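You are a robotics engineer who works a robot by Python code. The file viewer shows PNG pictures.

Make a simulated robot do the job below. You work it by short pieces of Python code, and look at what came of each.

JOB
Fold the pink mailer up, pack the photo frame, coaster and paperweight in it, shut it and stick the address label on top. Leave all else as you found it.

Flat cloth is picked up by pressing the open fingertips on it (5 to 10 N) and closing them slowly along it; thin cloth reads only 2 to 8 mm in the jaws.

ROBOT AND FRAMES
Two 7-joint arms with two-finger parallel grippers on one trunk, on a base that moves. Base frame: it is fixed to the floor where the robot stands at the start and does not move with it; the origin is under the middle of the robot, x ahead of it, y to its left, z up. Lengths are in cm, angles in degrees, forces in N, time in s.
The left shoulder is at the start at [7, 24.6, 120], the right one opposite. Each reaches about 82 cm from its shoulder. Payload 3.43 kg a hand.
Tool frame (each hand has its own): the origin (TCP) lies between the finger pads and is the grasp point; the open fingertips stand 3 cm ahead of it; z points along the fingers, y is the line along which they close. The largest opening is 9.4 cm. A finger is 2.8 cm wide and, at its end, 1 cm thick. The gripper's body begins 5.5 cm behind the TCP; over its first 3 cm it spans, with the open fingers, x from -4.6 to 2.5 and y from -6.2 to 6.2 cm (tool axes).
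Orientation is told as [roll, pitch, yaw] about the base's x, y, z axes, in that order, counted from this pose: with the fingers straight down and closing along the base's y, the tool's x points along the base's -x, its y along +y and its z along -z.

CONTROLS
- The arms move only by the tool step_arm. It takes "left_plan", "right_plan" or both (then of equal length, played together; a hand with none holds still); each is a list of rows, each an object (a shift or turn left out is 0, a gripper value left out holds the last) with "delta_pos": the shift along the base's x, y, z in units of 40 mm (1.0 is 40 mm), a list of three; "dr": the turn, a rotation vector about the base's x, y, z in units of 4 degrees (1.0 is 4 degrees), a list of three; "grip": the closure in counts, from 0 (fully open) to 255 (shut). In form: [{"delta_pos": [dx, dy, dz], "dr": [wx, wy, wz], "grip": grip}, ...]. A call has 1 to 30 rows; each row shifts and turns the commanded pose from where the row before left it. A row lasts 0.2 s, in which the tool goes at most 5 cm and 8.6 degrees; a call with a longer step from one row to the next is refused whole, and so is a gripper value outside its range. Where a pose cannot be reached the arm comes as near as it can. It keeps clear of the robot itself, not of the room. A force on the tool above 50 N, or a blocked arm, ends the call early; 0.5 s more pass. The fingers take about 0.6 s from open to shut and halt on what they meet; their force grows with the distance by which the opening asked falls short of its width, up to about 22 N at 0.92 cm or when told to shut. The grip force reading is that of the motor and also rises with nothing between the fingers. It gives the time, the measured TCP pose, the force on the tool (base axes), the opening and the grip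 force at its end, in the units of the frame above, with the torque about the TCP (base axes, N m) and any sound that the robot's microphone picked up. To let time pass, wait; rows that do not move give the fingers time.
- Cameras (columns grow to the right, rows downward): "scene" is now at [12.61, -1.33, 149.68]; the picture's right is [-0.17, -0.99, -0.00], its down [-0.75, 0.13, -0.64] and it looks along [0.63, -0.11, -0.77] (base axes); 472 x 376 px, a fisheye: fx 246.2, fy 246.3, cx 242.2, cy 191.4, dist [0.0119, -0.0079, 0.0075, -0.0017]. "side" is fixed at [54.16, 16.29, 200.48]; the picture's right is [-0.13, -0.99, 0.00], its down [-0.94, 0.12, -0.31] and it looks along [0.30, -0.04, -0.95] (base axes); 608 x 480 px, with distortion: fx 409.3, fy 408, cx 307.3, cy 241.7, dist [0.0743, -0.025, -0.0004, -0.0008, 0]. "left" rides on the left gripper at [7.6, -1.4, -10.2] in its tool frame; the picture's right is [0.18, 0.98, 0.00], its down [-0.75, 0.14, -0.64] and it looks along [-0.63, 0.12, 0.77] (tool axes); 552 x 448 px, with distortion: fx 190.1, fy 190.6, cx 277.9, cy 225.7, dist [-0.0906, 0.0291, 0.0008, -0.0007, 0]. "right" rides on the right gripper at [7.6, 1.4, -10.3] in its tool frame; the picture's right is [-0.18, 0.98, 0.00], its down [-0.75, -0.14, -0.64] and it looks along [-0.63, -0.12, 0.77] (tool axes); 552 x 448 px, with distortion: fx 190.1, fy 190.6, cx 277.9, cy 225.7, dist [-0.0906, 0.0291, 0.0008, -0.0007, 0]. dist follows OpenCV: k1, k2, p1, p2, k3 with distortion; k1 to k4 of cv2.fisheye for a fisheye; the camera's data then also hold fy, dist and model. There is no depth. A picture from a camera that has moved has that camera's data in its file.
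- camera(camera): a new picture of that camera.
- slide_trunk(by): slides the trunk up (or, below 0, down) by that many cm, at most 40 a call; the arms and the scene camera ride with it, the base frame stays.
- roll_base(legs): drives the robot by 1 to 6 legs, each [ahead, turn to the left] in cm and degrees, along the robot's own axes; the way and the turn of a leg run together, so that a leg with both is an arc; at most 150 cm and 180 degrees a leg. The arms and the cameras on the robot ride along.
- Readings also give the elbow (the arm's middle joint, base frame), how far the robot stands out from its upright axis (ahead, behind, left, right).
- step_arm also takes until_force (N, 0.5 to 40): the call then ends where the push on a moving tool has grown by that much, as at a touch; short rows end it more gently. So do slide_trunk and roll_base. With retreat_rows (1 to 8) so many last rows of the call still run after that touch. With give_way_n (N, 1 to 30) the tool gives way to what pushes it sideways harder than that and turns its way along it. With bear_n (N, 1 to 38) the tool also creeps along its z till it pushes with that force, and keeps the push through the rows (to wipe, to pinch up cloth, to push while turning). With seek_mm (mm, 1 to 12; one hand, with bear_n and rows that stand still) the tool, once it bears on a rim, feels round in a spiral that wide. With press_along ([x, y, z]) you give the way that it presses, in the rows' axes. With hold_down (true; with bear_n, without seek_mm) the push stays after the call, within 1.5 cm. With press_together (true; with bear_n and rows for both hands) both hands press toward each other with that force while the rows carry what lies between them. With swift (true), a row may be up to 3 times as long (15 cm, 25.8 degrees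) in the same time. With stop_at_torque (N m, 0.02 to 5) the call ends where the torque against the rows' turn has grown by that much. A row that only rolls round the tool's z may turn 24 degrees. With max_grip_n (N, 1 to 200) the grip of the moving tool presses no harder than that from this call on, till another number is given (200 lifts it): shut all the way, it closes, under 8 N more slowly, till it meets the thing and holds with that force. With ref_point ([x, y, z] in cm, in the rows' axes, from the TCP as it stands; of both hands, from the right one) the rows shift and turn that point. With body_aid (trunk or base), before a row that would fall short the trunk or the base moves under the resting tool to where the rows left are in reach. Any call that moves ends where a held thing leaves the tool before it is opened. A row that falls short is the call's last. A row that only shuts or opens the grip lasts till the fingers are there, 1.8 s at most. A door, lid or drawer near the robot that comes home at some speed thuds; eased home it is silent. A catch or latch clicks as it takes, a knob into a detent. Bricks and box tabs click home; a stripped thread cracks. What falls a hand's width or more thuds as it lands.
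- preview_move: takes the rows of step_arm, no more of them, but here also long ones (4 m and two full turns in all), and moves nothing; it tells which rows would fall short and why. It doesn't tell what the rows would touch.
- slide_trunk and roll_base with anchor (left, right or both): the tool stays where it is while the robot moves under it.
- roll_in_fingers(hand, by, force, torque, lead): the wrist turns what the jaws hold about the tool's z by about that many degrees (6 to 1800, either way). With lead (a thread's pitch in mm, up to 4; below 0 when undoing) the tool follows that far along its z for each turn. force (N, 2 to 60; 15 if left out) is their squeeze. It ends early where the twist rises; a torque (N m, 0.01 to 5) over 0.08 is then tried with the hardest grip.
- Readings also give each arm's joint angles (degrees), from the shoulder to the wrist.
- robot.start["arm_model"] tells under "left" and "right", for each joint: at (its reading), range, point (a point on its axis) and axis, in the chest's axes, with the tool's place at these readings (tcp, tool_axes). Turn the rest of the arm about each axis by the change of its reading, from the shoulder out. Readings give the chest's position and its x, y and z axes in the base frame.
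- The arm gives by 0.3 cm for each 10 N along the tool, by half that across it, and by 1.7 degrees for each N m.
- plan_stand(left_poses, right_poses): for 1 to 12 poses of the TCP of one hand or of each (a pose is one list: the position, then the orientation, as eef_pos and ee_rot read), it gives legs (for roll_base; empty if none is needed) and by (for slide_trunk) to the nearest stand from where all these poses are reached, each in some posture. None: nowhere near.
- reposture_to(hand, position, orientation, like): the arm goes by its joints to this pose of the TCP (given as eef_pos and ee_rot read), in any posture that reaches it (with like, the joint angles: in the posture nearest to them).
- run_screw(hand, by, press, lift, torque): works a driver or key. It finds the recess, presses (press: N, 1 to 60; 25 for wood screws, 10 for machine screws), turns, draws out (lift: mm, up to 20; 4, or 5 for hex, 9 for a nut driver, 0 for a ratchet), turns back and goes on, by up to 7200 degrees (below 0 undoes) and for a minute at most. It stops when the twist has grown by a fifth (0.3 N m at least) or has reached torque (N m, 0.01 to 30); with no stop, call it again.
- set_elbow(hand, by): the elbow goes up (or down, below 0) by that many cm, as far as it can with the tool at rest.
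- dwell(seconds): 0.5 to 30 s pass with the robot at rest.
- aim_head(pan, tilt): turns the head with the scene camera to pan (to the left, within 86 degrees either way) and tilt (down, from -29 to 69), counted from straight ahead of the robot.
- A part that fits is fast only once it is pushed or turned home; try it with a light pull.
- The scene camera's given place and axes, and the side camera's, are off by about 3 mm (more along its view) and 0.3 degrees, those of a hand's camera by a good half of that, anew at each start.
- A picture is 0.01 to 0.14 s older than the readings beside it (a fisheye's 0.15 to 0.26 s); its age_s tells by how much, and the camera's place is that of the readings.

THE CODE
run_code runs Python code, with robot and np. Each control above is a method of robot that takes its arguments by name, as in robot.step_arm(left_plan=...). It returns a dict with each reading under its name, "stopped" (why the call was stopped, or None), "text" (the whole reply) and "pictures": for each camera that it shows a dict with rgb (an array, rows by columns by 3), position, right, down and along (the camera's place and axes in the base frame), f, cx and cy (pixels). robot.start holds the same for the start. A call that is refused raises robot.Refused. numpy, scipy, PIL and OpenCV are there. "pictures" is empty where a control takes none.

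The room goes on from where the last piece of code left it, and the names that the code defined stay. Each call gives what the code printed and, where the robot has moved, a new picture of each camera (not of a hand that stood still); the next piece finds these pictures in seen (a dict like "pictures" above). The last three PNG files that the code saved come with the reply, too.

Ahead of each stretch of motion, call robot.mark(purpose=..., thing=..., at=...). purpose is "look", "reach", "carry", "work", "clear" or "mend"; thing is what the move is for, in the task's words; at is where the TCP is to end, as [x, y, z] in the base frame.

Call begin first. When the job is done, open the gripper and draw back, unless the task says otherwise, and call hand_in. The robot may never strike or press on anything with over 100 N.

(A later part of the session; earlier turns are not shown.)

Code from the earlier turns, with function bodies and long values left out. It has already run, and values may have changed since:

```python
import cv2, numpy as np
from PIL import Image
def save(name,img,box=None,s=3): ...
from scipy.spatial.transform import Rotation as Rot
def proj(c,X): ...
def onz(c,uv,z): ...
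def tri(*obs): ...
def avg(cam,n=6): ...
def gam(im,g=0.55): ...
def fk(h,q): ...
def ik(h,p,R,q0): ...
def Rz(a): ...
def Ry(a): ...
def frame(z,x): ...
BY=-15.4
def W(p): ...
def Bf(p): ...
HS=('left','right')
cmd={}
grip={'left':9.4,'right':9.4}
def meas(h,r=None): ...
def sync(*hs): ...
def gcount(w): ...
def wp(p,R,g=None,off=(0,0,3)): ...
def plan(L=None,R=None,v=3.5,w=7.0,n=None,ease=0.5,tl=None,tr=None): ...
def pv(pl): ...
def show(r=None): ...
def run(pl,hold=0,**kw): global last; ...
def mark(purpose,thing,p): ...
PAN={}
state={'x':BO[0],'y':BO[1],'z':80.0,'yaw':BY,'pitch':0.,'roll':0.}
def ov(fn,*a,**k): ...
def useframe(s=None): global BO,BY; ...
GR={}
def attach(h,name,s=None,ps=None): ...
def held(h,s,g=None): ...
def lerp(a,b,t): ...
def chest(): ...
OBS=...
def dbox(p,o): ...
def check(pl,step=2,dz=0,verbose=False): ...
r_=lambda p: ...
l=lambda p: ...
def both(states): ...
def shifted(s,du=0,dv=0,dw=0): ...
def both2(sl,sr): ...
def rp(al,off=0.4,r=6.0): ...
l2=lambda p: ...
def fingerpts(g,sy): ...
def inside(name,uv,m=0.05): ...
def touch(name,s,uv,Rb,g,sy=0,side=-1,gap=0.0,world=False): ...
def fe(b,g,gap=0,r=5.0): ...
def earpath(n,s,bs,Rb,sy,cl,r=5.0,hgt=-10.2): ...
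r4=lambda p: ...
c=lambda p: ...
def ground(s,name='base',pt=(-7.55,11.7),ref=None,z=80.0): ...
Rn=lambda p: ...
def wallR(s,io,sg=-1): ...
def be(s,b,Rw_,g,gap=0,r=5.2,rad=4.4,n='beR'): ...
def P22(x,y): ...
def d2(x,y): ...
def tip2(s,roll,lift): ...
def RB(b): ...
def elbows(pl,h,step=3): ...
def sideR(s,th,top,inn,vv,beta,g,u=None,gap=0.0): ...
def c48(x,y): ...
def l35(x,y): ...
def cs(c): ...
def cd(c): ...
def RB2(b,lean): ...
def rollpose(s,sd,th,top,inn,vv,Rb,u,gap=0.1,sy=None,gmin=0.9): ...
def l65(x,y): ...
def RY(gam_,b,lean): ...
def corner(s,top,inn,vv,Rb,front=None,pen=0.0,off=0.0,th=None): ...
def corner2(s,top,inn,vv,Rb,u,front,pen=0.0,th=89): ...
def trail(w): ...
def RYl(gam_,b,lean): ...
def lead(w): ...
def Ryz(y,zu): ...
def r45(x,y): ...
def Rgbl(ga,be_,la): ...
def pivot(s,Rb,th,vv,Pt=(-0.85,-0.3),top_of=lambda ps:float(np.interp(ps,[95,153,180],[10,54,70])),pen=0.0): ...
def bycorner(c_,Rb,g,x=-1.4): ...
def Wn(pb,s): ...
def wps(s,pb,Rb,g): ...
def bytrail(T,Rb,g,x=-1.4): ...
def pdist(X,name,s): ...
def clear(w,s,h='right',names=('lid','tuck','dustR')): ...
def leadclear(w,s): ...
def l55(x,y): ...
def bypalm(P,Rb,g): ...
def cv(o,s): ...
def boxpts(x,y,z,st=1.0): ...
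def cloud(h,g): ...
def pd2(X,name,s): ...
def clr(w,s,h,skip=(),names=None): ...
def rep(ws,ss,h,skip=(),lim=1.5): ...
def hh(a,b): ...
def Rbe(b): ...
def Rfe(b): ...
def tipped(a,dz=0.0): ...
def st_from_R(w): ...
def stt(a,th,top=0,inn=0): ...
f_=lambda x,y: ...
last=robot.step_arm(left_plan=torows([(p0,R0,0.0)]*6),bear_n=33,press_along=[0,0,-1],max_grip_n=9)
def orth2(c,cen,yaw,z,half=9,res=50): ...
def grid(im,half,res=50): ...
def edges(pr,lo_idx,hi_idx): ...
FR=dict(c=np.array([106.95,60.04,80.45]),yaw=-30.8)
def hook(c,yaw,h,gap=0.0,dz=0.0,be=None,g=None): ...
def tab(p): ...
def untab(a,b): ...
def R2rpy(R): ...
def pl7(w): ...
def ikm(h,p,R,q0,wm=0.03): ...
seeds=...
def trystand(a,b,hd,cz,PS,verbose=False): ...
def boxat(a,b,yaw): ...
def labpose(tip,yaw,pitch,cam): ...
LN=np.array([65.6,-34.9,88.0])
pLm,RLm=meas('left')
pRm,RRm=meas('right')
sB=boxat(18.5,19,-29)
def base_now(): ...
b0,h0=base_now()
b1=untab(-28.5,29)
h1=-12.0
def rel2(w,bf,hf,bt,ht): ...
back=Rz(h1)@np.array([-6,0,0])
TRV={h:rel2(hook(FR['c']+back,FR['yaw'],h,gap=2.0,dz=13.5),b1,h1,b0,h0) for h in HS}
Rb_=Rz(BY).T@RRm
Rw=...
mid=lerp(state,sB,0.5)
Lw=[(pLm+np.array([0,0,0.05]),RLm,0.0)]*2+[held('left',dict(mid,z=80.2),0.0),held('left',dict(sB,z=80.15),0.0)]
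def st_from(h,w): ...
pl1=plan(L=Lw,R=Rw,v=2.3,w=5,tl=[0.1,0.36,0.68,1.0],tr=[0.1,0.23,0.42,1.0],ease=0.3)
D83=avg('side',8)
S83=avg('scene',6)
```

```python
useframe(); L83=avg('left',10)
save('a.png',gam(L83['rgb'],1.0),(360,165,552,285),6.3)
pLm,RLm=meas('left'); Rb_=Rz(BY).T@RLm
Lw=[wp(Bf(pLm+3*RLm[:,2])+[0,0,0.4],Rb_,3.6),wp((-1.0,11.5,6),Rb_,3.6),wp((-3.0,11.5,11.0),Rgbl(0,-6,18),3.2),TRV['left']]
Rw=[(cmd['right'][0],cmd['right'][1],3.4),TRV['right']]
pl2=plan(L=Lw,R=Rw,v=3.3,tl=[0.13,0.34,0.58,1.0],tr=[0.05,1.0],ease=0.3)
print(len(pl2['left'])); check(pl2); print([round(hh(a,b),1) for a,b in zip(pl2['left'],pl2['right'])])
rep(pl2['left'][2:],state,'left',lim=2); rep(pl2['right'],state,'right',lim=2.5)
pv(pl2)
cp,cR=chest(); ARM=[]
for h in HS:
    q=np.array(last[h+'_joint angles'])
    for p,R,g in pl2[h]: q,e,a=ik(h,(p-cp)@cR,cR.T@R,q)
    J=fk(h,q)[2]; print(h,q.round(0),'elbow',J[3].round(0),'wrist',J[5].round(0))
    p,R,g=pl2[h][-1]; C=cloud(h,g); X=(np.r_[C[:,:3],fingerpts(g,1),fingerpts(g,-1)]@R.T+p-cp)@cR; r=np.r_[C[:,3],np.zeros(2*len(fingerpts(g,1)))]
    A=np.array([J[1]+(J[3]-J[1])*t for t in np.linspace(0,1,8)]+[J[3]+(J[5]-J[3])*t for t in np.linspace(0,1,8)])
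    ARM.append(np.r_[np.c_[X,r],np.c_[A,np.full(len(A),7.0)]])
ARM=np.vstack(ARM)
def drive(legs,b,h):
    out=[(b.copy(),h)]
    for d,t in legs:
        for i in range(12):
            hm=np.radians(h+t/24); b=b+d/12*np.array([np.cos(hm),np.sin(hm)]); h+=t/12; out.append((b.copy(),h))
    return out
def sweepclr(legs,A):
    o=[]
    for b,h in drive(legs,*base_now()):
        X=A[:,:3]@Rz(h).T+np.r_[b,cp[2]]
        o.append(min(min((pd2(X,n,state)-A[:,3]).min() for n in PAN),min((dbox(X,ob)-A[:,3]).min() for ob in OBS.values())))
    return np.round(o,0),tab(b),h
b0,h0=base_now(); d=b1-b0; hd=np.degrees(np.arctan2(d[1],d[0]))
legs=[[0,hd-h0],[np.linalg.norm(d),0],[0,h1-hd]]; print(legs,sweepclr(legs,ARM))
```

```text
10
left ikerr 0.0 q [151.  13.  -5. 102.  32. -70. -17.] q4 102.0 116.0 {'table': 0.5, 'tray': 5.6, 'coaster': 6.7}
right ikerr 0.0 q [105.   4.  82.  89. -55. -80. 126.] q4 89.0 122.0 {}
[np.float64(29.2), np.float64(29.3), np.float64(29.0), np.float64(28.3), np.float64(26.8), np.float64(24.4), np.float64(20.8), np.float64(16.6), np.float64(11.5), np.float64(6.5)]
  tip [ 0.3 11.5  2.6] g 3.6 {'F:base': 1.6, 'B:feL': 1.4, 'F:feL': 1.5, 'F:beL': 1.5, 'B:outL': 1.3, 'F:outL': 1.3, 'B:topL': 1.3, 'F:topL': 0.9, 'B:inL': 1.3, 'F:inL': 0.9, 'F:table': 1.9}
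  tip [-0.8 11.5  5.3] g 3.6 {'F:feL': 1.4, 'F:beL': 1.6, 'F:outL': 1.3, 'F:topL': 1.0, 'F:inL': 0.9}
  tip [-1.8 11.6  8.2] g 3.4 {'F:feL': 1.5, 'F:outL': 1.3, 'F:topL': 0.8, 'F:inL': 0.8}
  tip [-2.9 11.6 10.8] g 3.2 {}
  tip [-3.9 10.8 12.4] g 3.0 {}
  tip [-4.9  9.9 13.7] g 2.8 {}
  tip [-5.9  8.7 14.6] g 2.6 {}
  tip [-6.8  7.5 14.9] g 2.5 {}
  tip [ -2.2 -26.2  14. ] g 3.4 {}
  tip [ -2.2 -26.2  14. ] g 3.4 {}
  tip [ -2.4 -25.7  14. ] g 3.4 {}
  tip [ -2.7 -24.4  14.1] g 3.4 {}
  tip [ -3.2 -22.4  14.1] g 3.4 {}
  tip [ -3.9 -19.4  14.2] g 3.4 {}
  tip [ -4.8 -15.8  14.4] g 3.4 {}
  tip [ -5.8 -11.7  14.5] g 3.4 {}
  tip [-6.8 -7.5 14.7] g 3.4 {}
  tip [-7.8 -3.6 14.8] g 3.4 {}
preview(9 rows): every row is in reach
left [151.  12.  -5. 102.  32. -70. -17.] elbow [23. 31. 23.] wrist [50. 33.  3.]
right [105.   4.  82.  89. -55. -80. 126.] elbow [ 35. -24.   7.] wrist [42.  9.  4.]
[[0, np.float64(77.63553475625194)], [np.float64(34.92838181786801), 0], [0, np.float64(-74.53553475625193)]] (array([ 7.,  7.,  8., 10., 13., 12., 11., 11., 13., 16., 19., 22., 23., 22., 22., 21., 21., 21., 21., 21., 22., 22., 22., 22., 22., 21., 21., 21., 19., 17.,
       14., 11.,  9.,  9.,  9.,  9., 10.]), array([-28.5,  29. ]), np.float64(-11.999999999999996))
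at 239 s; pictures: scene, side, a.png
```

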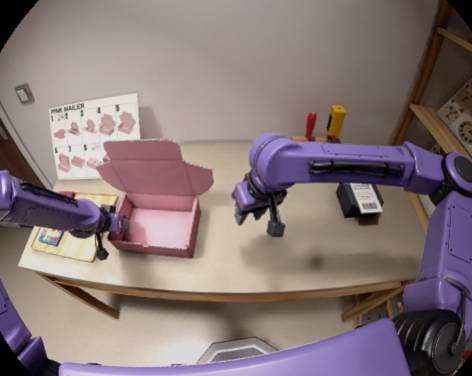

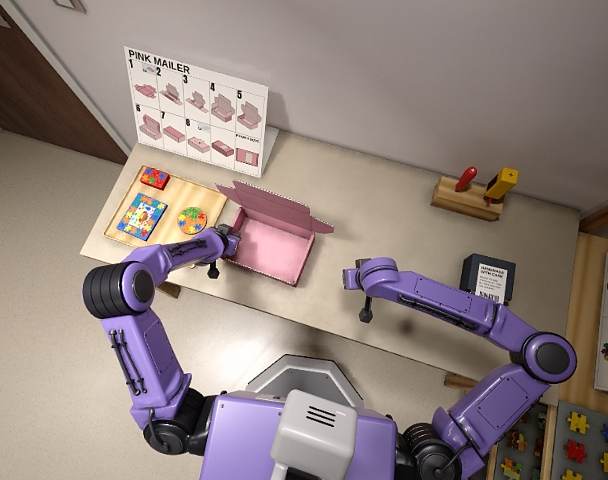

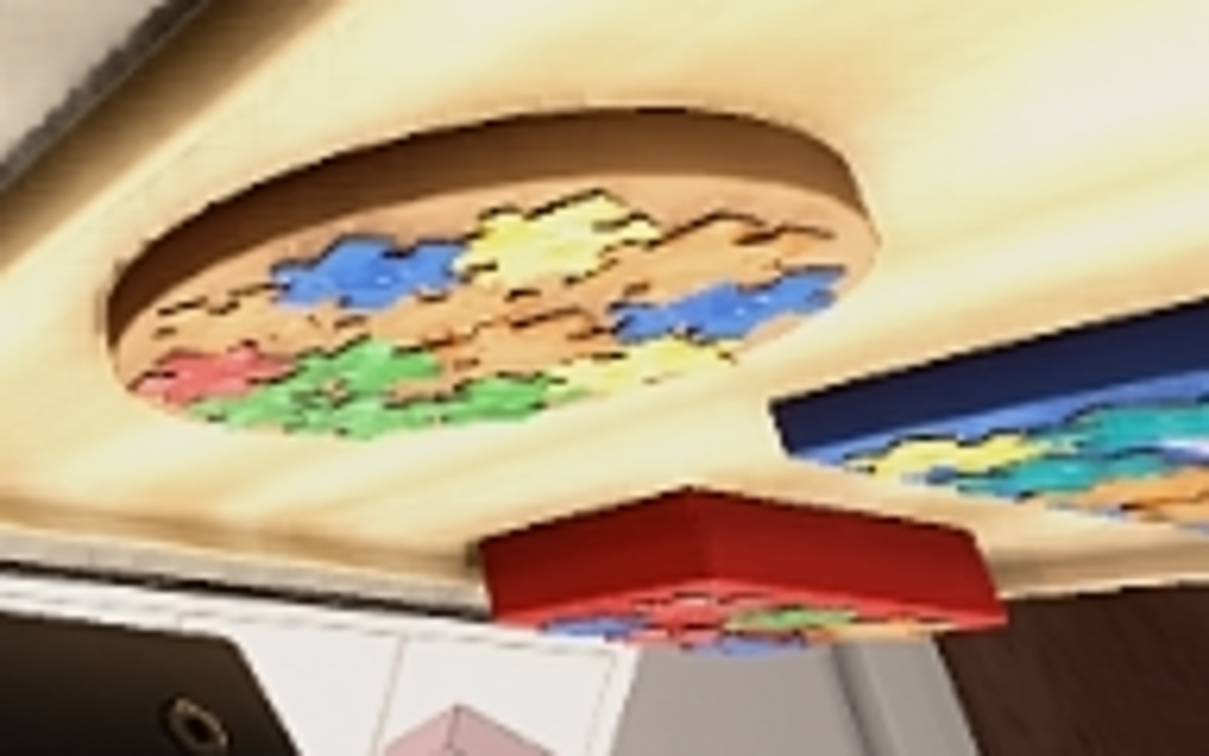

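```python
mark('clear','pink mailer',TRV['left'][0])
if run(pl2):
    print(last['left_elbow'],last['right_elbow'],last['stands out'])
    cp,cR=chest(); e=(np.array(last['right_elbow'])-cp)@cR; print('R elbow in chest',e.round(1))
    if e[1]>-36:
        mark('reach','photo frame',hook(FR['c']+back,FR['yaw'],'left',gap=2.0,dz=13.5)[0])
        last=robot.roll_base(legs=[[round(float(a),1),round(float(b),1)] for a,b in legs]); sync(); show(); print(last['robot x, y, heading'],tab(last['robot x, y, heading']),last['chest position'])
```

```text
t 241.8 stopped: None []
  l tip [-6.44  7.69 15.2 ] z [-0.02 -0.37 -0.93] x [-1.    0.09 -0.01] F [ 1.04 -0.23 -0.1 ] T [ 0.03 -0.02 -0.01] w 2.53 gf 0.1 dev 0.45 0.6 q [151.  11.  -7. 101.  34. -70. -19.]
  r tip [-7.54 -3.68 15.01] z [ 0.03  0.27 -0.96] x [-1.    0.09 -0.01] F [-0.04 -0.14 -0.1 ] T [-0.04 -0.01  0.01] w 3.34 gf 0.1 dev 0.28 0.7 q [105.   3.  82.  89. -56. -81. 126.]
  >> left joints allow a turn about the tool's z of: [210.0, -200.0]
  >> right joints allow a turn about the tool's z of: [80.0, -320.0]
[66.9, 43.14, 135.52] [64.07, -11.59, 119.23] [55.5, 27.2, 38.8, 30.9]
R elbow in chest [ 35.1 -23.3   7. ]
t 250.6 stopped: None []
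  l tip [-10.79  46.76  15.17] z [ 0.01 -0.37 -0.93] x [-1.   -0.01 -0.01] F [-0.82  0.24  0.3 ] T [ 0.    0.   -0.03] w 2.53 gf 0.1 dev 0.00 0.0 q [151.  11.  -7. 101.  34. -70. -19.]
  r tip [-10.97  35.32  14.83] z [ 0.01  0.27 -0.96] x [-1.   -0.   -0.01] F [-0.55  0.38 -0.6 ] T [-0.01  0.02 -0.02] w 3.34 gf 0.1 dev 0.00 0.0 q [105.   3.  82.  89. -56. -80. 126.]
[52.51, 51.24, -9.7] [-28.18  29.15] [52.58, 51.52, 112.09]
at 251 s; pictures: scene, right, left, side
```

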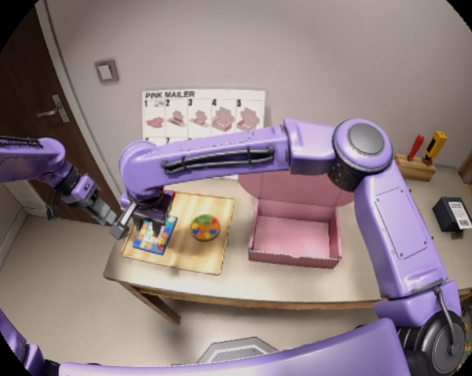

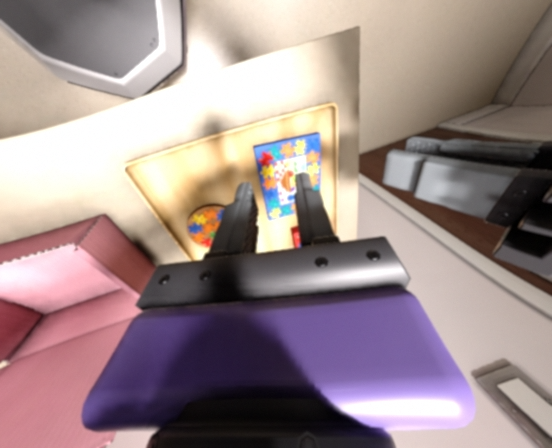

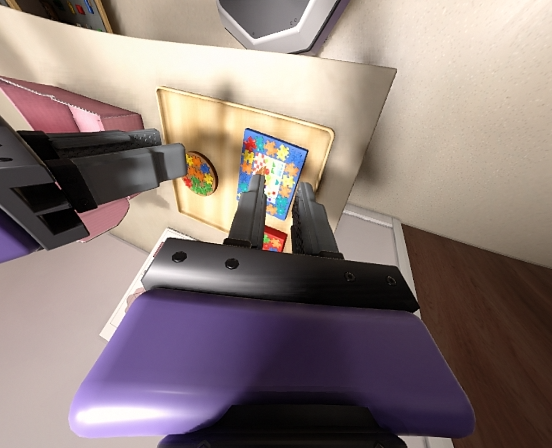

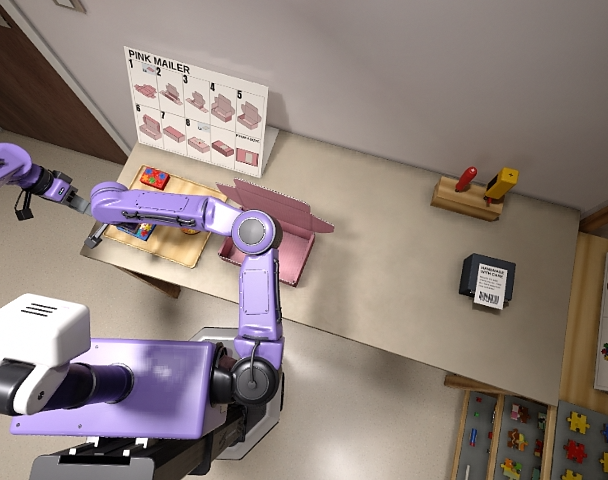

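```python
L84=avg('left',8); R84=avg('right',8); S84=avg('scene',6)
A=orth2(L84,FR['c'],FR['yaw'],81.42,10,45); B=orth2(R84,FR['c'],FR['yaw'],81.42,10,45)
def rect(im,hw,hl,half=10,res=45):
    im=im.copy(); c=half*res
    for y in np.arange(-hl,hl,0.25): 
        for x in(-hw,hw): cv2.circle(im,(int(c+x*res),int(c+y*res)),1,(255,0,0),-1)
    for x in np.arange(-hw,hw,0.25): 
        for y in(-hl,hl): cv2.circle(im,(int(c+x*res),int(c+y*res)),1,(255,0,0),-1)
    return im
Image.fromarray(rect(A,5,6.5)).save('a.png'); Image.fromarray(rect(B,5,6.5)).save('b.png')
ov('c.png',cs(S84),state,box=(220,150,380,290),sc=6)
```

```text
at 251 s; pictures: a.png, b.png, c.png
```

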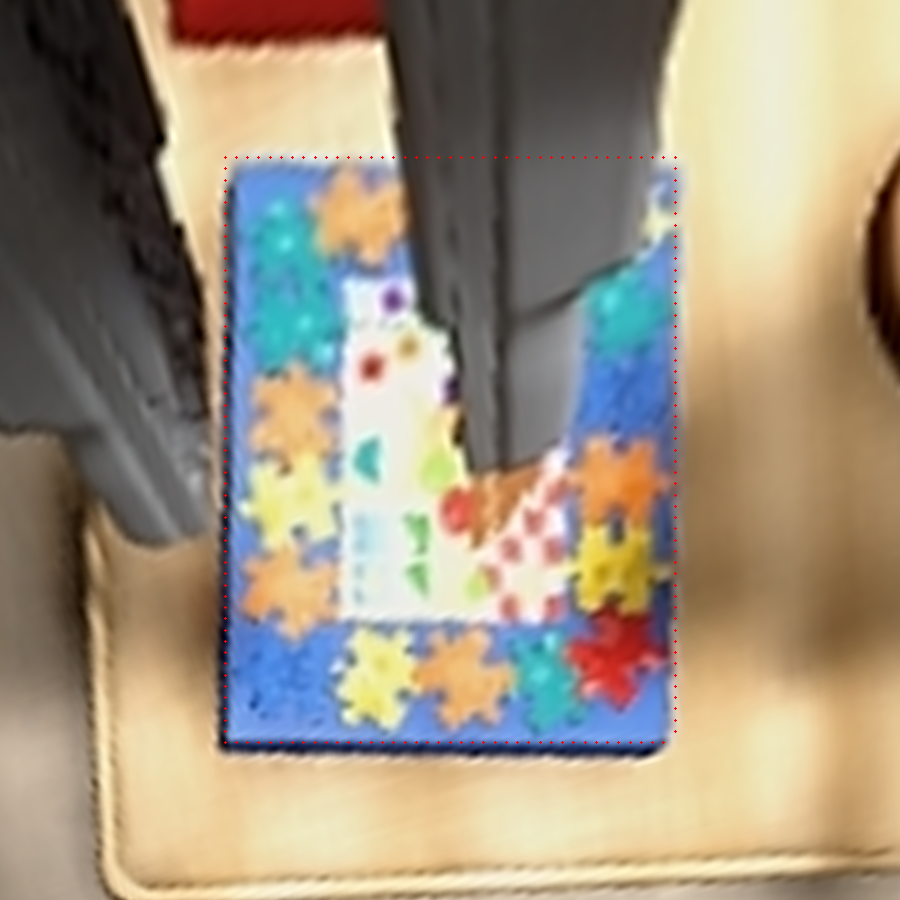

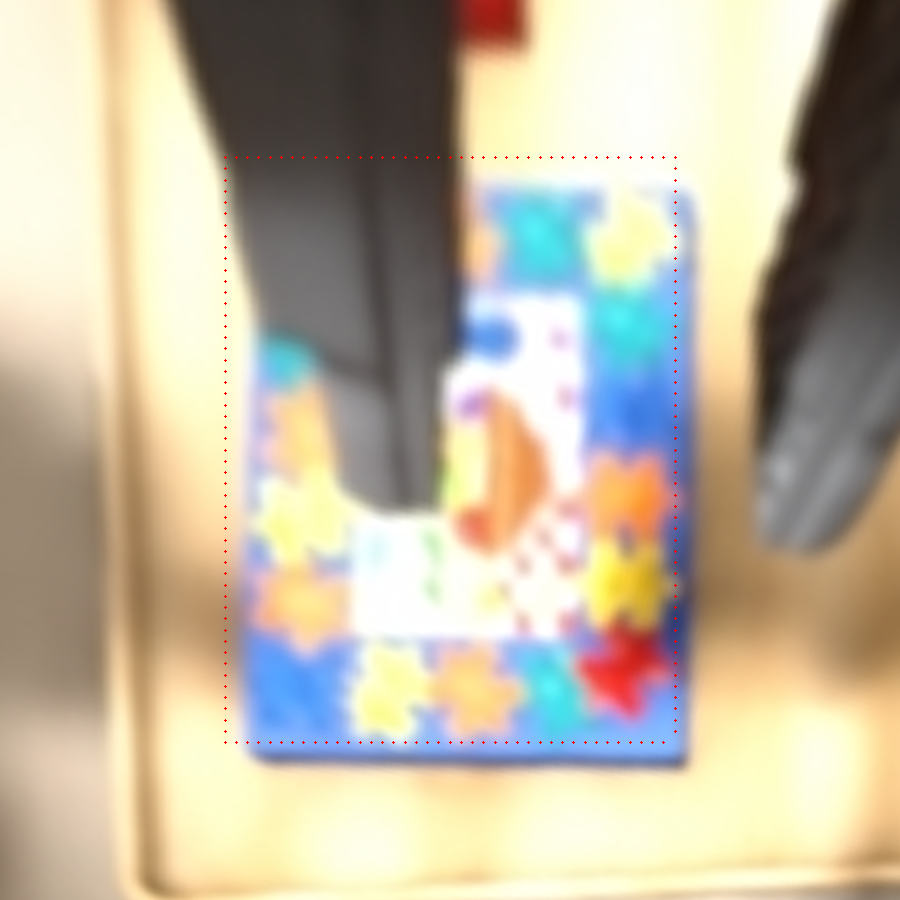

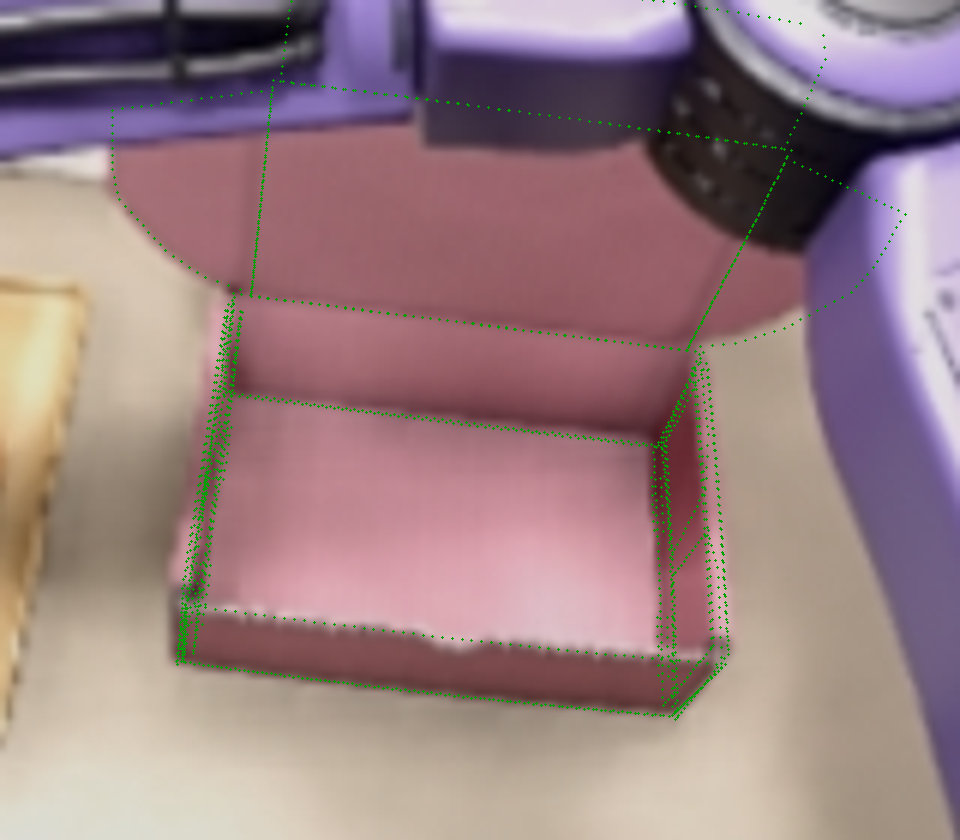

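```python
FR=dict(c=np.array([106.95,60.04,80.42])+Rz(-30.8)@np.array([-0.3,-0.12,0]),yaw=-31.6)
def armclr(pl,s=None,step=1,names=('lid','tuck','dustL','dustR'),verbose=True):
    s=s or state; cp,cR=chest(); res={}
    for h,ps in pl.items():
        q=np.array(last[h+'_joint angles']); o=[]
        for i,(p,R,g) in enumerate(ps):
            q,e,a=ik(h,(p-cp)@cR,cR.T@R,q)
            if i%step and i<len(ps)-1: continue
            J=fk(h,q)[2]@cR.T+cp
            A=np.array([J[1]+(J[3]-J[1])*t for t in np.linspace(0,1,8)]+[J[3]+(J[5]-J[3])*t for t in np.linspace(0,1,10)]); r=np.r_[np.full(7,6.0),7.5,7.5,np.full(8,5.0),5.5]
            ss=s[i] if isinstance(s,list) else s
            c=min((pd2(A,n,ss)-r).min() for n in names); o.append(round(float(c),1))
            if verbose: print('  ',h[0],q.round(0),'e%.1f'%e,'elbow',Bf(J[3]).round(0),'wrist',Bf(J[5]).round(0),'lid %.1f'%c)
        res[h]=o
    return res
cB=W((0.4,-1.5,0.3))
def both2(c,yaw,**k): return {h:hook(c,yaw,h,**k) for h in HS}
keys=[both2(FR['c'],FR['yaw'],gap=0.9,dz=5),both2(FR['c'],FR['yaw'],gap=0.9),both2(FR['c'],FR['yaw'],dz=4),both2(W((-3,28,9.5)),-31),both2(W((-2,18,9.5)),-30),both2(W((-1.2,8,9.5)),-29.5),both2(W((-0.5,-1.5,9.5)),BY),both2(cB,BY)]
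print(Bf(FR['c']))
armclr({h:[k[h] for k in keys] for h in HS})
for h in HS: rep([k[h] for k in keys],state,h,lim=2)
```

```text
[-4.42 40.38  0.42]
   l [130.   8.  -0.  85.  36. -67. -21.] e0.0 elbow [-28.  44.  48.] wrist [-4. 53. 27.] lid 33.1
   l [123.   8.   0.  82.  35. -62. -24.] e0.0 elbow [-26.  45.  45.] wrist [-4. 53. 22.] lid 32.5
   l [129.   7.   0.  86.  36. -64. -21.] e0.0 elbow [-27.  44.  48.] wrist [-4. 52. 26.] lid 32.1
   l [139.  -4.  10.  94.  39. -62. -10.] e0.0 elbow [-28.  37.  52.] wrist [-3. 40. 31.] lid 22.0
   l [141. -13.  18.  93.  43. -57.  -2.] e0.0 elbow [-28.  32.  52.] wrist [-2. 30. 31.] lid 14.0
   l [140. -21.  27.  87.  41. -54.  10.] e0.0 elbow [-27.  28.  51.] wrist [-1. 20. 31.] lid 7.5
   l [129. -21.  43.  75.  12. -53.  37.] e0.0 elbow [-24.  28.  47.] wrist [-1. 11. 31.] lid 2.1
   l [111. -21.  43.  68.  -5. -47.  40.] e0.0 elbow [-21.  29.  40.] wrist [ 0. 11. 22.] lid 1.3
   r [ 94.   2.  77.  77. -64. -74. 117.] e0.0 elbow [-6. -3. 34.] wrist [-5. 30. 27.] lid 6.1
   r [ 90.   1.  74.  75. -69. -69. 115.] e0.0 elbow [-6. -2. 31.] wrist [-5. 30. 22.] lid 5.7
   r [ 93.  -0.  77.  74. -64. -73. 116.] e0.0 elbow [-7. -2. 33.] wrist [-5. 31. 26.] lid 6.3
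   r [101.  25.  77. 102. -62. -76. 118.] e0.0 elbow [ -4. -15.  37.] wrist [-3. 19. 32.] lid 6.1
   r [102.  45.  76. 116. -63. -77. 111.] e0.0 elbow [ -6. -24.  36.] wrist [-2.  9. 32.] lid 3.7
   r [103.  66.  75. 125. -61. -81. 101.] e0.0 elbow [-11. -33.  35.] wrist [-1. -1. 32.] lid 2.8
   r [104.  85.  75. 129. -57. -88.  88.] e0.0 elbow [-18. -39.  33.] wrist [ -1. -11.  32.] lid 2.3
   r [ 94.  81.  69. 124. -72. -71.  80.] e0.0 elbow [-17. -38.  32.] wrist [  0. -11.  22.] lid 1.3
  tip [-4.2 45.1  6.4] g 2.5 {}
  tip [-4.2 45.1  1.4] g 2.5 {'F:table': 0.5}
  tip [-4.2 44.2  5.4] g 2.5 {}
  tip [-2.9 31.8 10.5] g 2.5 {}
  tip [-1.9 21.8 10.5] g 2.5 {}
  tip [-1.2 11.8 10.5] g 2.5 {}
  tip [-0.5  2.3 10.5] g 2.5 {'B:lid': 1.6, 'B:tuck': 1.5}
  tip [0.4 2.3 1.3] g 2.5 {'F:base': 0.1, 'B:lid': 1.0, 'B:tuck': 0.9, 'B:feL': 1.5, 'B:beL': 1.4, 'B:outL': 1.5, 'B:topL': 0.8, 'B:inL': 0.8, 'B:dustL': 1.1, 'F:table': 0.4}
  tip [-4.6 36.1  6.3] g 3.4 {}
  tip [-4.6 36.1  1.3] g 3.4 {'F:table': 0.5}
  tip [-4.6 37.   5.3] g 3.4 {}
  tip [-3.1 24.6 10.4] g 3.4 {}
  tip [-2.1 14.6 10.4] g 3.4 {}
  tip [-1.2  4.6 10.4] g 3.4 {}
  tip [-0.5 -4.9 10.4] g 3.4 {'B:lid': 1.6, 'B:tuck': 1.5, 'B:dustR': 1.7}
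  tip [ 0.4 -4.9  1.2] g 3.4 {'F:base': 0.1, 'B:lid': 1.1, 'B:tuck': 0.9, 'B:feR': 1.1, 'F:feR': 1.8, 'B:beR': 0.8, 'F:beR': 1.7, 'B:outR': 0.6, 'F:outR': 1.7, 'B:topR': 0.6, 'F:topR': 1.0, 'B:inR': 0.8, 'F:inR': 1.0, 'B:dustR': 1.3, 'F:table': 0.4}
at 251 s; pictures: none, as the robot has not moved
```

```python
k1=both2(FR['c']+Rz(FR['yaw'])@np.array([-1.0,0,0]),FR['yaw'],gap=1.0,dz=5.5); k2=both2(FR['c'],FR['yaw'],gap=0.75,dz=1.6); k3=both2(FR['c'],FR['yaw'],gap=0.75,dz=0.35)
pl=plan(L=[k1['left'],k2['left'],k3['left']],R=[k1['right'],k2['right'],k3['right']],v=2.4,tl=[0.55,0.85,1],tr=[0.55,0.85,1],ease=0.6)
if pv(pl):
    mark('reach','photo frame',k3['left'][0]); run(pl,hold=1)
def padrep():
    for h,sg in(('left',1),('right',-1)):
        p,R=meas(h); g=last[h+'_gripper_width']; f=lambda y,x=0:((p+R@np.array([x,sg*y,3])-FR['c'])@Rz(FR['yaw'])).round(2)
        print(h,'pad edge',f(g/2,1.4),f(g/2,-1.4),'heel',f(g/2+1),'inner finger',f(-g/2))
padrep()
L85=avg('left',8); R85=avg('right',8)
def wire(c,P,col=(0,255,0),box=None,sc=4,g=0.8):
    im=gam(c['rgb'],g)[box[1]:box[3],box[0]:box[2]]; im=cv2.resize(im,None,fx=sc,fy=sc,interpolation=cv2.INTER_CUBIC)
    for uv in proj(c,P):
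        if np.isfinite(uv).all(): cv2.circle(im,(int((uv[0]-box[0]+.5)*sc),int((uv[1]-box[1]+.5)*sc)),1,col,-1)
    return im
def boxwire(c,yaw,hl,hw,H,n=30):
    t=np.linspace(-1,1,n); P=[]
    for z in(0,H):
        for s in(-1,1): P+=[np.c_[t*hl,0*t+s*hw,0*t+z],np.c_[0*t+s*hl,t*hw,0*t+z]]
    return np.vstack(P)@Rz(yaw).T+c
FW=boxwire(FR['c'],FR['yaw'],6.5,5,1.0)
Image.fromarray(wire(L85,FW,box=(130,40,400,260),sc=4.4)).save('a.png'); Image.fromarray(wire(R85,FW,box=(160,40,430,260),sc=4.4,g=1.2)).save('b.png')
```

```text
preview(7 rows): every row is in reach
t 253.1 stopped: None []
  l tip [-4.25 44.94  1.75] z [-0.02 -0.37 -0.93] x [-1.    0.05  0.  ] F [ 0.93 -0.86 -0.6 ] T [ 0.01 -0.03 -0.01] w 2.53 gf 0.1 dev 0.04 0.2 q [123.   9.   1.  83.  33. -61. -24.]
  r tip [-4.63 36.12  1.65] z [ 0.01  0.27 -0.96] x [-1.    0.04  0.  ] F [ 0.47 -0.43 -0.1 ] T [-0.    0.02  0.02] w 3.34 gf 0.0 dev 0.14 0.3 q [ 90.   1.  74.  74. -69. -70. 115.]
  >> left joints allow a turn about the tool's z of: [200.0, -210.0]
  >> right joints allow a turn about the tool's z of: [90.0, -290.0]
left pad edge [-1.44  5.74  0.86] [1.36 5.74 0.85] heel [-0.04  6.67  0.48] inner finger [-0.03  3.39  1.8 ]
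right pad edge [-1.4  -5.87  0.78] [ 1.4  -5.86  0.77] heel [ 0.01 -6.83  0.5 ] inner finger [-0.01 -2.65  1.69]
at 253 s; pictures: scene, right, left, side, a.png, b.png
```

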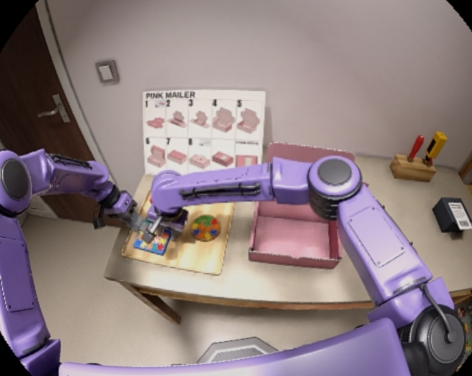

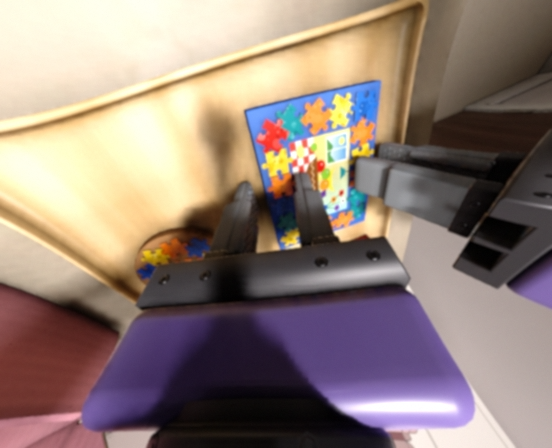

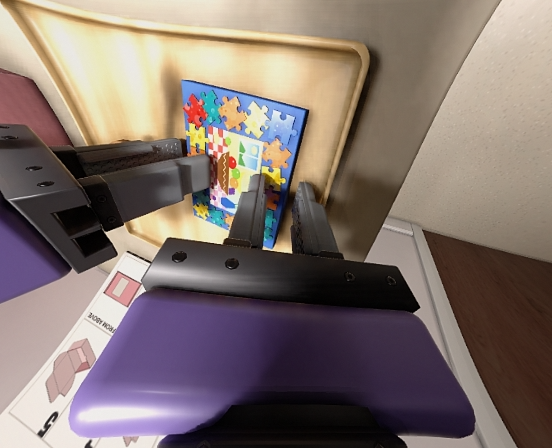

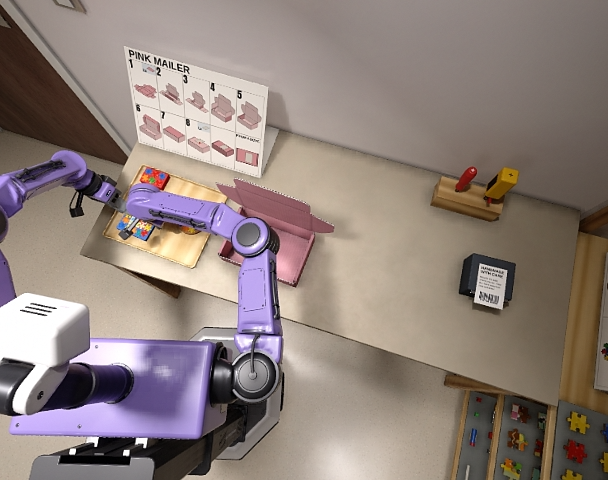

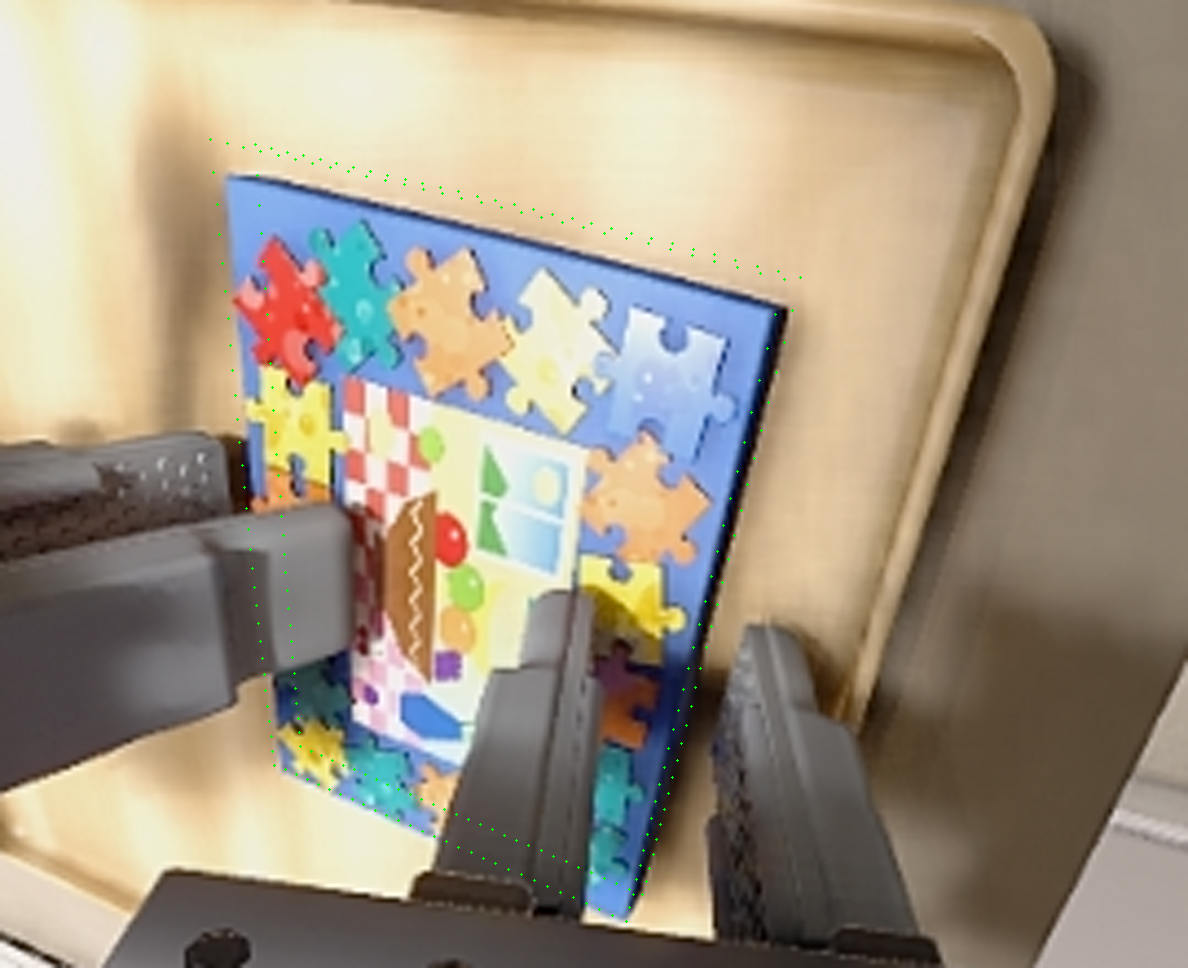

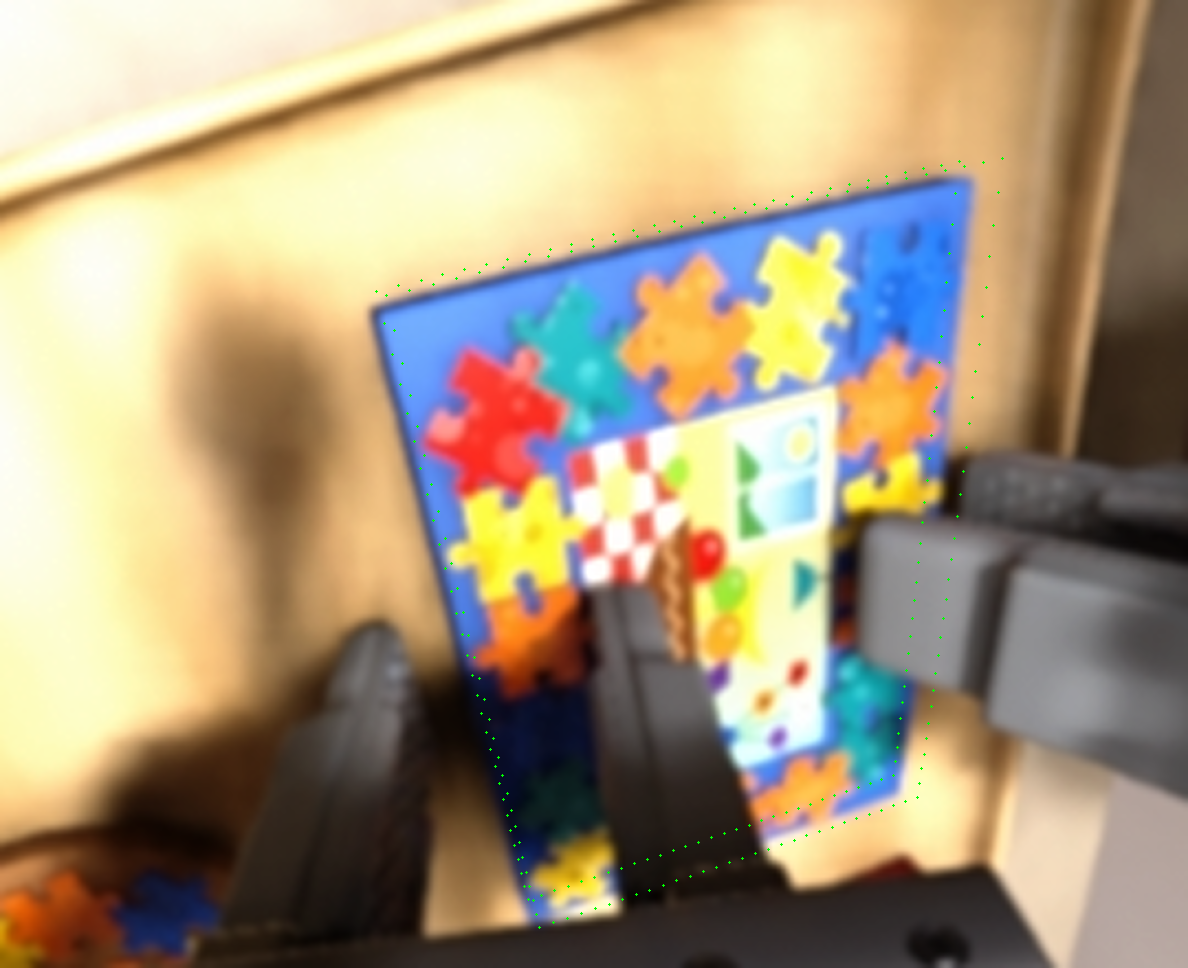

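```python
l=cv((130,40),4.4); r_=cv((160,40),4.4)
for n,a_,b_ in [('NR',(224,177),(378,316)),('NL',(777,313),(972,181)),('FL',(625,918),(900,793)),('FR',(283,772),(537,922))]:
    X,e_=tri((L85,l(*a_)),(R85,r_(*b_))); print(n,((X-FR['c'])@Rz(FR['yaw'])).round(2),np.round(e_,1))
# features on the picture
for n,a_,b_ in [('sun',(547,488),(801,441)),('red ball',(449,538),(706,553)),('green',(432,443),(677,471)),('pic NL',(587,451),(836,387))]:
    X,e_=tri((L85,l(*a_)),(R85,r_(*b_))); print(n,((X-FR['c'])@Rz(FR['yaw'])).round(2),np.round(e_,1))
# the other hand's finger corner, as a check of the cameras
p,R=meas('right'); g=last['right_gripper_width']; print('R inner finger corners in L',((proj(L85,np.array([[1.4,g/2+1,3],[-1.4,g/2+1,3],[1.4,-g/2,3]])@R.T+p)-[130,40]+.5)*4.4).round())
p,R=meas('left'); g=last['left_gripper_width']; print('L inner finger corners in R',((proj(R85,np.array([[1.4,-g/2-1,3],[-1.4,-g/2-1,3],[1.4,g/2,3]])@R.T+p)-[160,40]+.5)*4.4).round())
print('L own tips',((proj(L85,np.array([[1.4,-g/2-1,3],[1.4,-g/2,3],[1.4,g/2,3],[1.4,g/2+1,3]])@R.T+p)-[130,40]+.5)*4.4).round())
l6=cv((360,165),6.3)
for n,uv,z in [('fr FR bot',(770,401),80.42),('fr FR top',(788,456),81.42),('fr FR top',(788,456),81.2)]: print(n,((onz(L83,l6(*uv),z)[0]-FR['c'])@Rz(FR['yaw'])).round(2))
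```

```text
NR [-6.1  -5.13  0.63] [2.  2.3]
NL [-6.12  4.91  0.5 ] [1.8 1.7]
FL [6.74 4.88 0.58] [0.9 0.8]
FR [ 6.82 -4.98  0.67] [0.9 1. ]
sun [-2.63  1.7   0.71] [2.2 2.1]
red ball [-1.05 -0.24  0.67] [1.5 1.6]
green [-2.71 -0.71  0.67] [1.5 1.6]
pic NL [-3.44  2.36  0.73] [2.  1.9]
R inner finger corners in L [[344. 509.]
 [349. 645.]
 [215. 438.]]
L inner finger corners in R [[885. 530.]
 [873. 667.]
 [989. 468.]]
L own tips [[541. 584.]
 [600. 594.]
 [746. 619.]
 [801. 630.]]
fr FR bot [ 6.92 -4.85  0.  ]
fr FR top [ 6.97 -4.76  1.  ]
fr FR top [ 7.36 -4.03  0.78]
at 253 s; pictures: none, as the robot has not moved
```

```python
FR['c']=FR['c']+Rz(FR['yaw'])@np.array([0.33,-0.05,0]); FR['yaw']=-31.4
k=both2(FR['c'],FR['yaw'],gap=0.65,dz=-0.65)
pl=plan(L=[k['left']],R=[k['right']],n=8,ease=0.0)
mark('reach','photo frame',k['left'][0]); run(pl,until_force=3.5); padrep()
```

```text
t 255.0 stopped: stopped in row 7 (left hand): the force on the tool changed by as much as was asked; the commanded pose now lies on the row's line, as far along as the tool got []
  l tip [-4.14 44.73  1.45] z [-0.02 -0.37 -0.93] x [-1.    0.05  0.  ] F [-0.02 -0.58  0.7 ] T [-0.02 -0.01  0.01] w 2.51 gf 0.1 dev 0.75 0.1 q [122.   9.   2.  82.  33. -61. -24.]
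  r tip [-4.15 36.12  1.26] z [ 0.01  0.28 -0.96] x [-1.    0.04  0.  ] F [ 0.13 -1.07  0.9 ] T [ 0.04 -0.    0.01] w 3.38 gf 0.6 dev 0.66 0.1 q [ 89.   0.  74.  73. -69. -69. 114.]
  >> left joints allow a turn about the tool's z of: [200.0, -210.0]
  >> right joints allow a turn about the tool's z of: [90.0, -290.0]
  >> stopped in row 7 (left hand): the force on the tool changed by as much as was asked; the commanded pose now lies on the row's line, as far along as the tool got
left pad edge [-1.63  5.58  0.56] [1.17 5.58 0.56] heel [-0.23  6.51  0.18] inner finger [-0.23  3.25  1.5 ]
right pad edge [-1.27 -5.82  0.37] [ 1.53 -5.81  0.37] heel [ 0.14 -6.78  0.09] inner finger [ 0.13 -2.57  1.3 ]
at 255 s; pictures: scene, right, left, side
```

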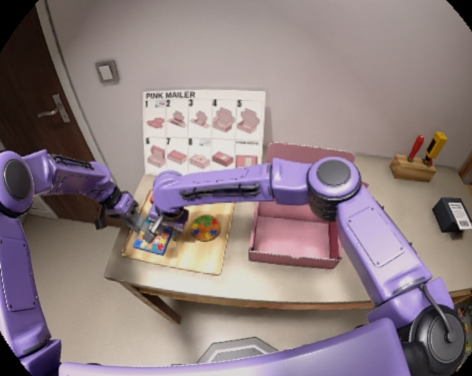

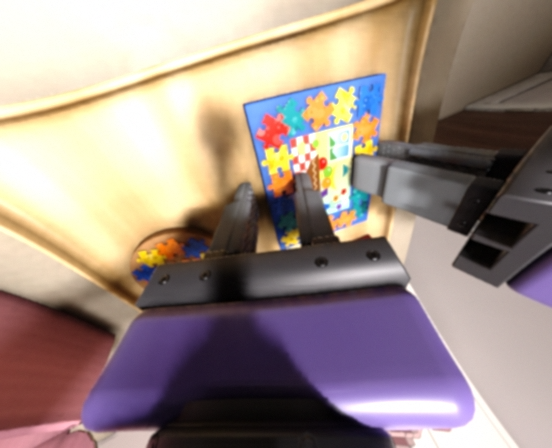

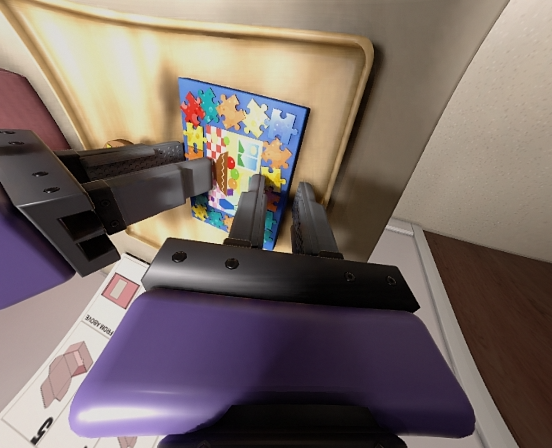

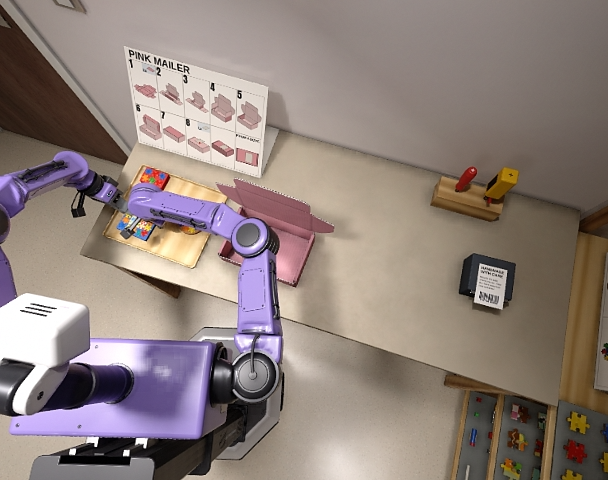

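```python
FR['c'][2]=80.52
k={'left':hook(FR['c'],FR['yaw'],'left',gap=0.25,dz=0.03),'right':hook(FR['c'],FR['yaw'],'right',gap=0.25,dz=0.1)}
pl=plan(L=[k['left']],R=[k['right']],n=2,ease=0.0)
mark('reach','photo frame',k['left'][0]); run(pl); padrep()
def refpt(c): return [round(float(x),2) for x in (np.array(c)-meas('right')[0])]
def prows(ds,drs=None):
    drs=drs if drs is not None else [np.zeros(3)]*len(ds)
    return {h+'_plan':[dict(delta_pos=[float(x)/4 for x in d],dr=[float(x)/4 for x in r],grip=gcount(grip[h])) for d,r in zip(ds,drs)] for h in HS}
last=robot.step_arm(**prows([np.zeros(3)]*4),bear_n=12,press_together=True,ref_point=refpt(FR['c']+[0,0,0.5]))
show(); padrep()
L86=avg('left',6); R86=avg('right',6)
FW=boxwire(FR['c'],FR['yaw'],6.5,5,1.0)
Image.fromarray(wire(L86,FW,box=(130,40,400,260),sc=4.4)).save('a.png'); Image.fromarray(wire(R86,FW,box=(160,40,430,260),sc=4.4,g=1.2)).save('b.png')
```

```text
t 255.7 stopped: None []
  l tip [-3.86 44.32  1.41] z [-0.02 -0.38 -0.93] x [-1.    0.05  0.  ] F [-0.39 -0.33 -0.3 ] T [ 0.03 -0.02  0.02] w 2.54 gf 0.0 dev 0.14 0.2 q [122.   8.   2.  82.  34. -61. -23.]
  r tip [-4.45 36.61  1.49] z [ 0.01  0.27 -0.96] x [-1.    0.04  0.  ] F [-0.18 -0.1   0.  ] T [-0.02  0.01  0.02] w 3.37 gf 0.0 dev 0.20 0.2 q [ 89.  -1.  74.  72. -68. -69. 114.]
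  >> left joints allow a turn about the tool's z of: [200.0, -210.0]
  >> right joints allow a turn about the tool's z of: [90.0, -290.0]
left pad edge [-1.33  5.19  0.41] [1.47 5.19 0.41] heel [0.07 6.12 0.03] inner finger [0.07 2.84 1.37]
right pad edge [-1.58 -5.33  0.52] [ 1.22 -5.33  0.51] heel [-0.18 -6.29  0.24] inner finger [-0.19 -2.09  1.44]
t 256.7 stopped: None []
  l tip [-3.95 43.99  1.57] z [-0.02 -0.36 -0.93] x [-1.    0.04  0.  ] F [ 0.84 10.06 -0.3 ] T [ 0.35 -0.03  0.03] w 2.75 gf 5.3 dev 0.45 0.8 q [123.   8.   2.  83.  33. -59. -23.]
  r tip [-4.5  37.1   1.42] z [ 0.01  0.26 -0.97] x [-1.    0.04  0.  ] F [-0.54 -9.78  1.8 ] T [-0.33  0.07 -0.03] w 3.57 gf 4.7 dev 0.51 1.0 q [ 89.  -2.  74.  70. -67. -70. 113.]
  >> left joints allow a turn about the tool's z of: [200.0, -210.0]
  >> right joints allow a turn about the tool's z of: [80.0, -290.0]
left pad edge [-1.41  4.96  0.56] [1.39 4.97 0.56] heel [-0.01  5.9   0.19] inner finger [-0.01  2.4   1.55]
right pad edge [-1.66 -4.96  0.44] [ 1.14 -4.95  0.44] heel [-0.26 -5.92  0.18] inner finger [-0.27 -1.5   1.36]
at 257 s; pictures: scene, right, left, side, a.png, b.png
```

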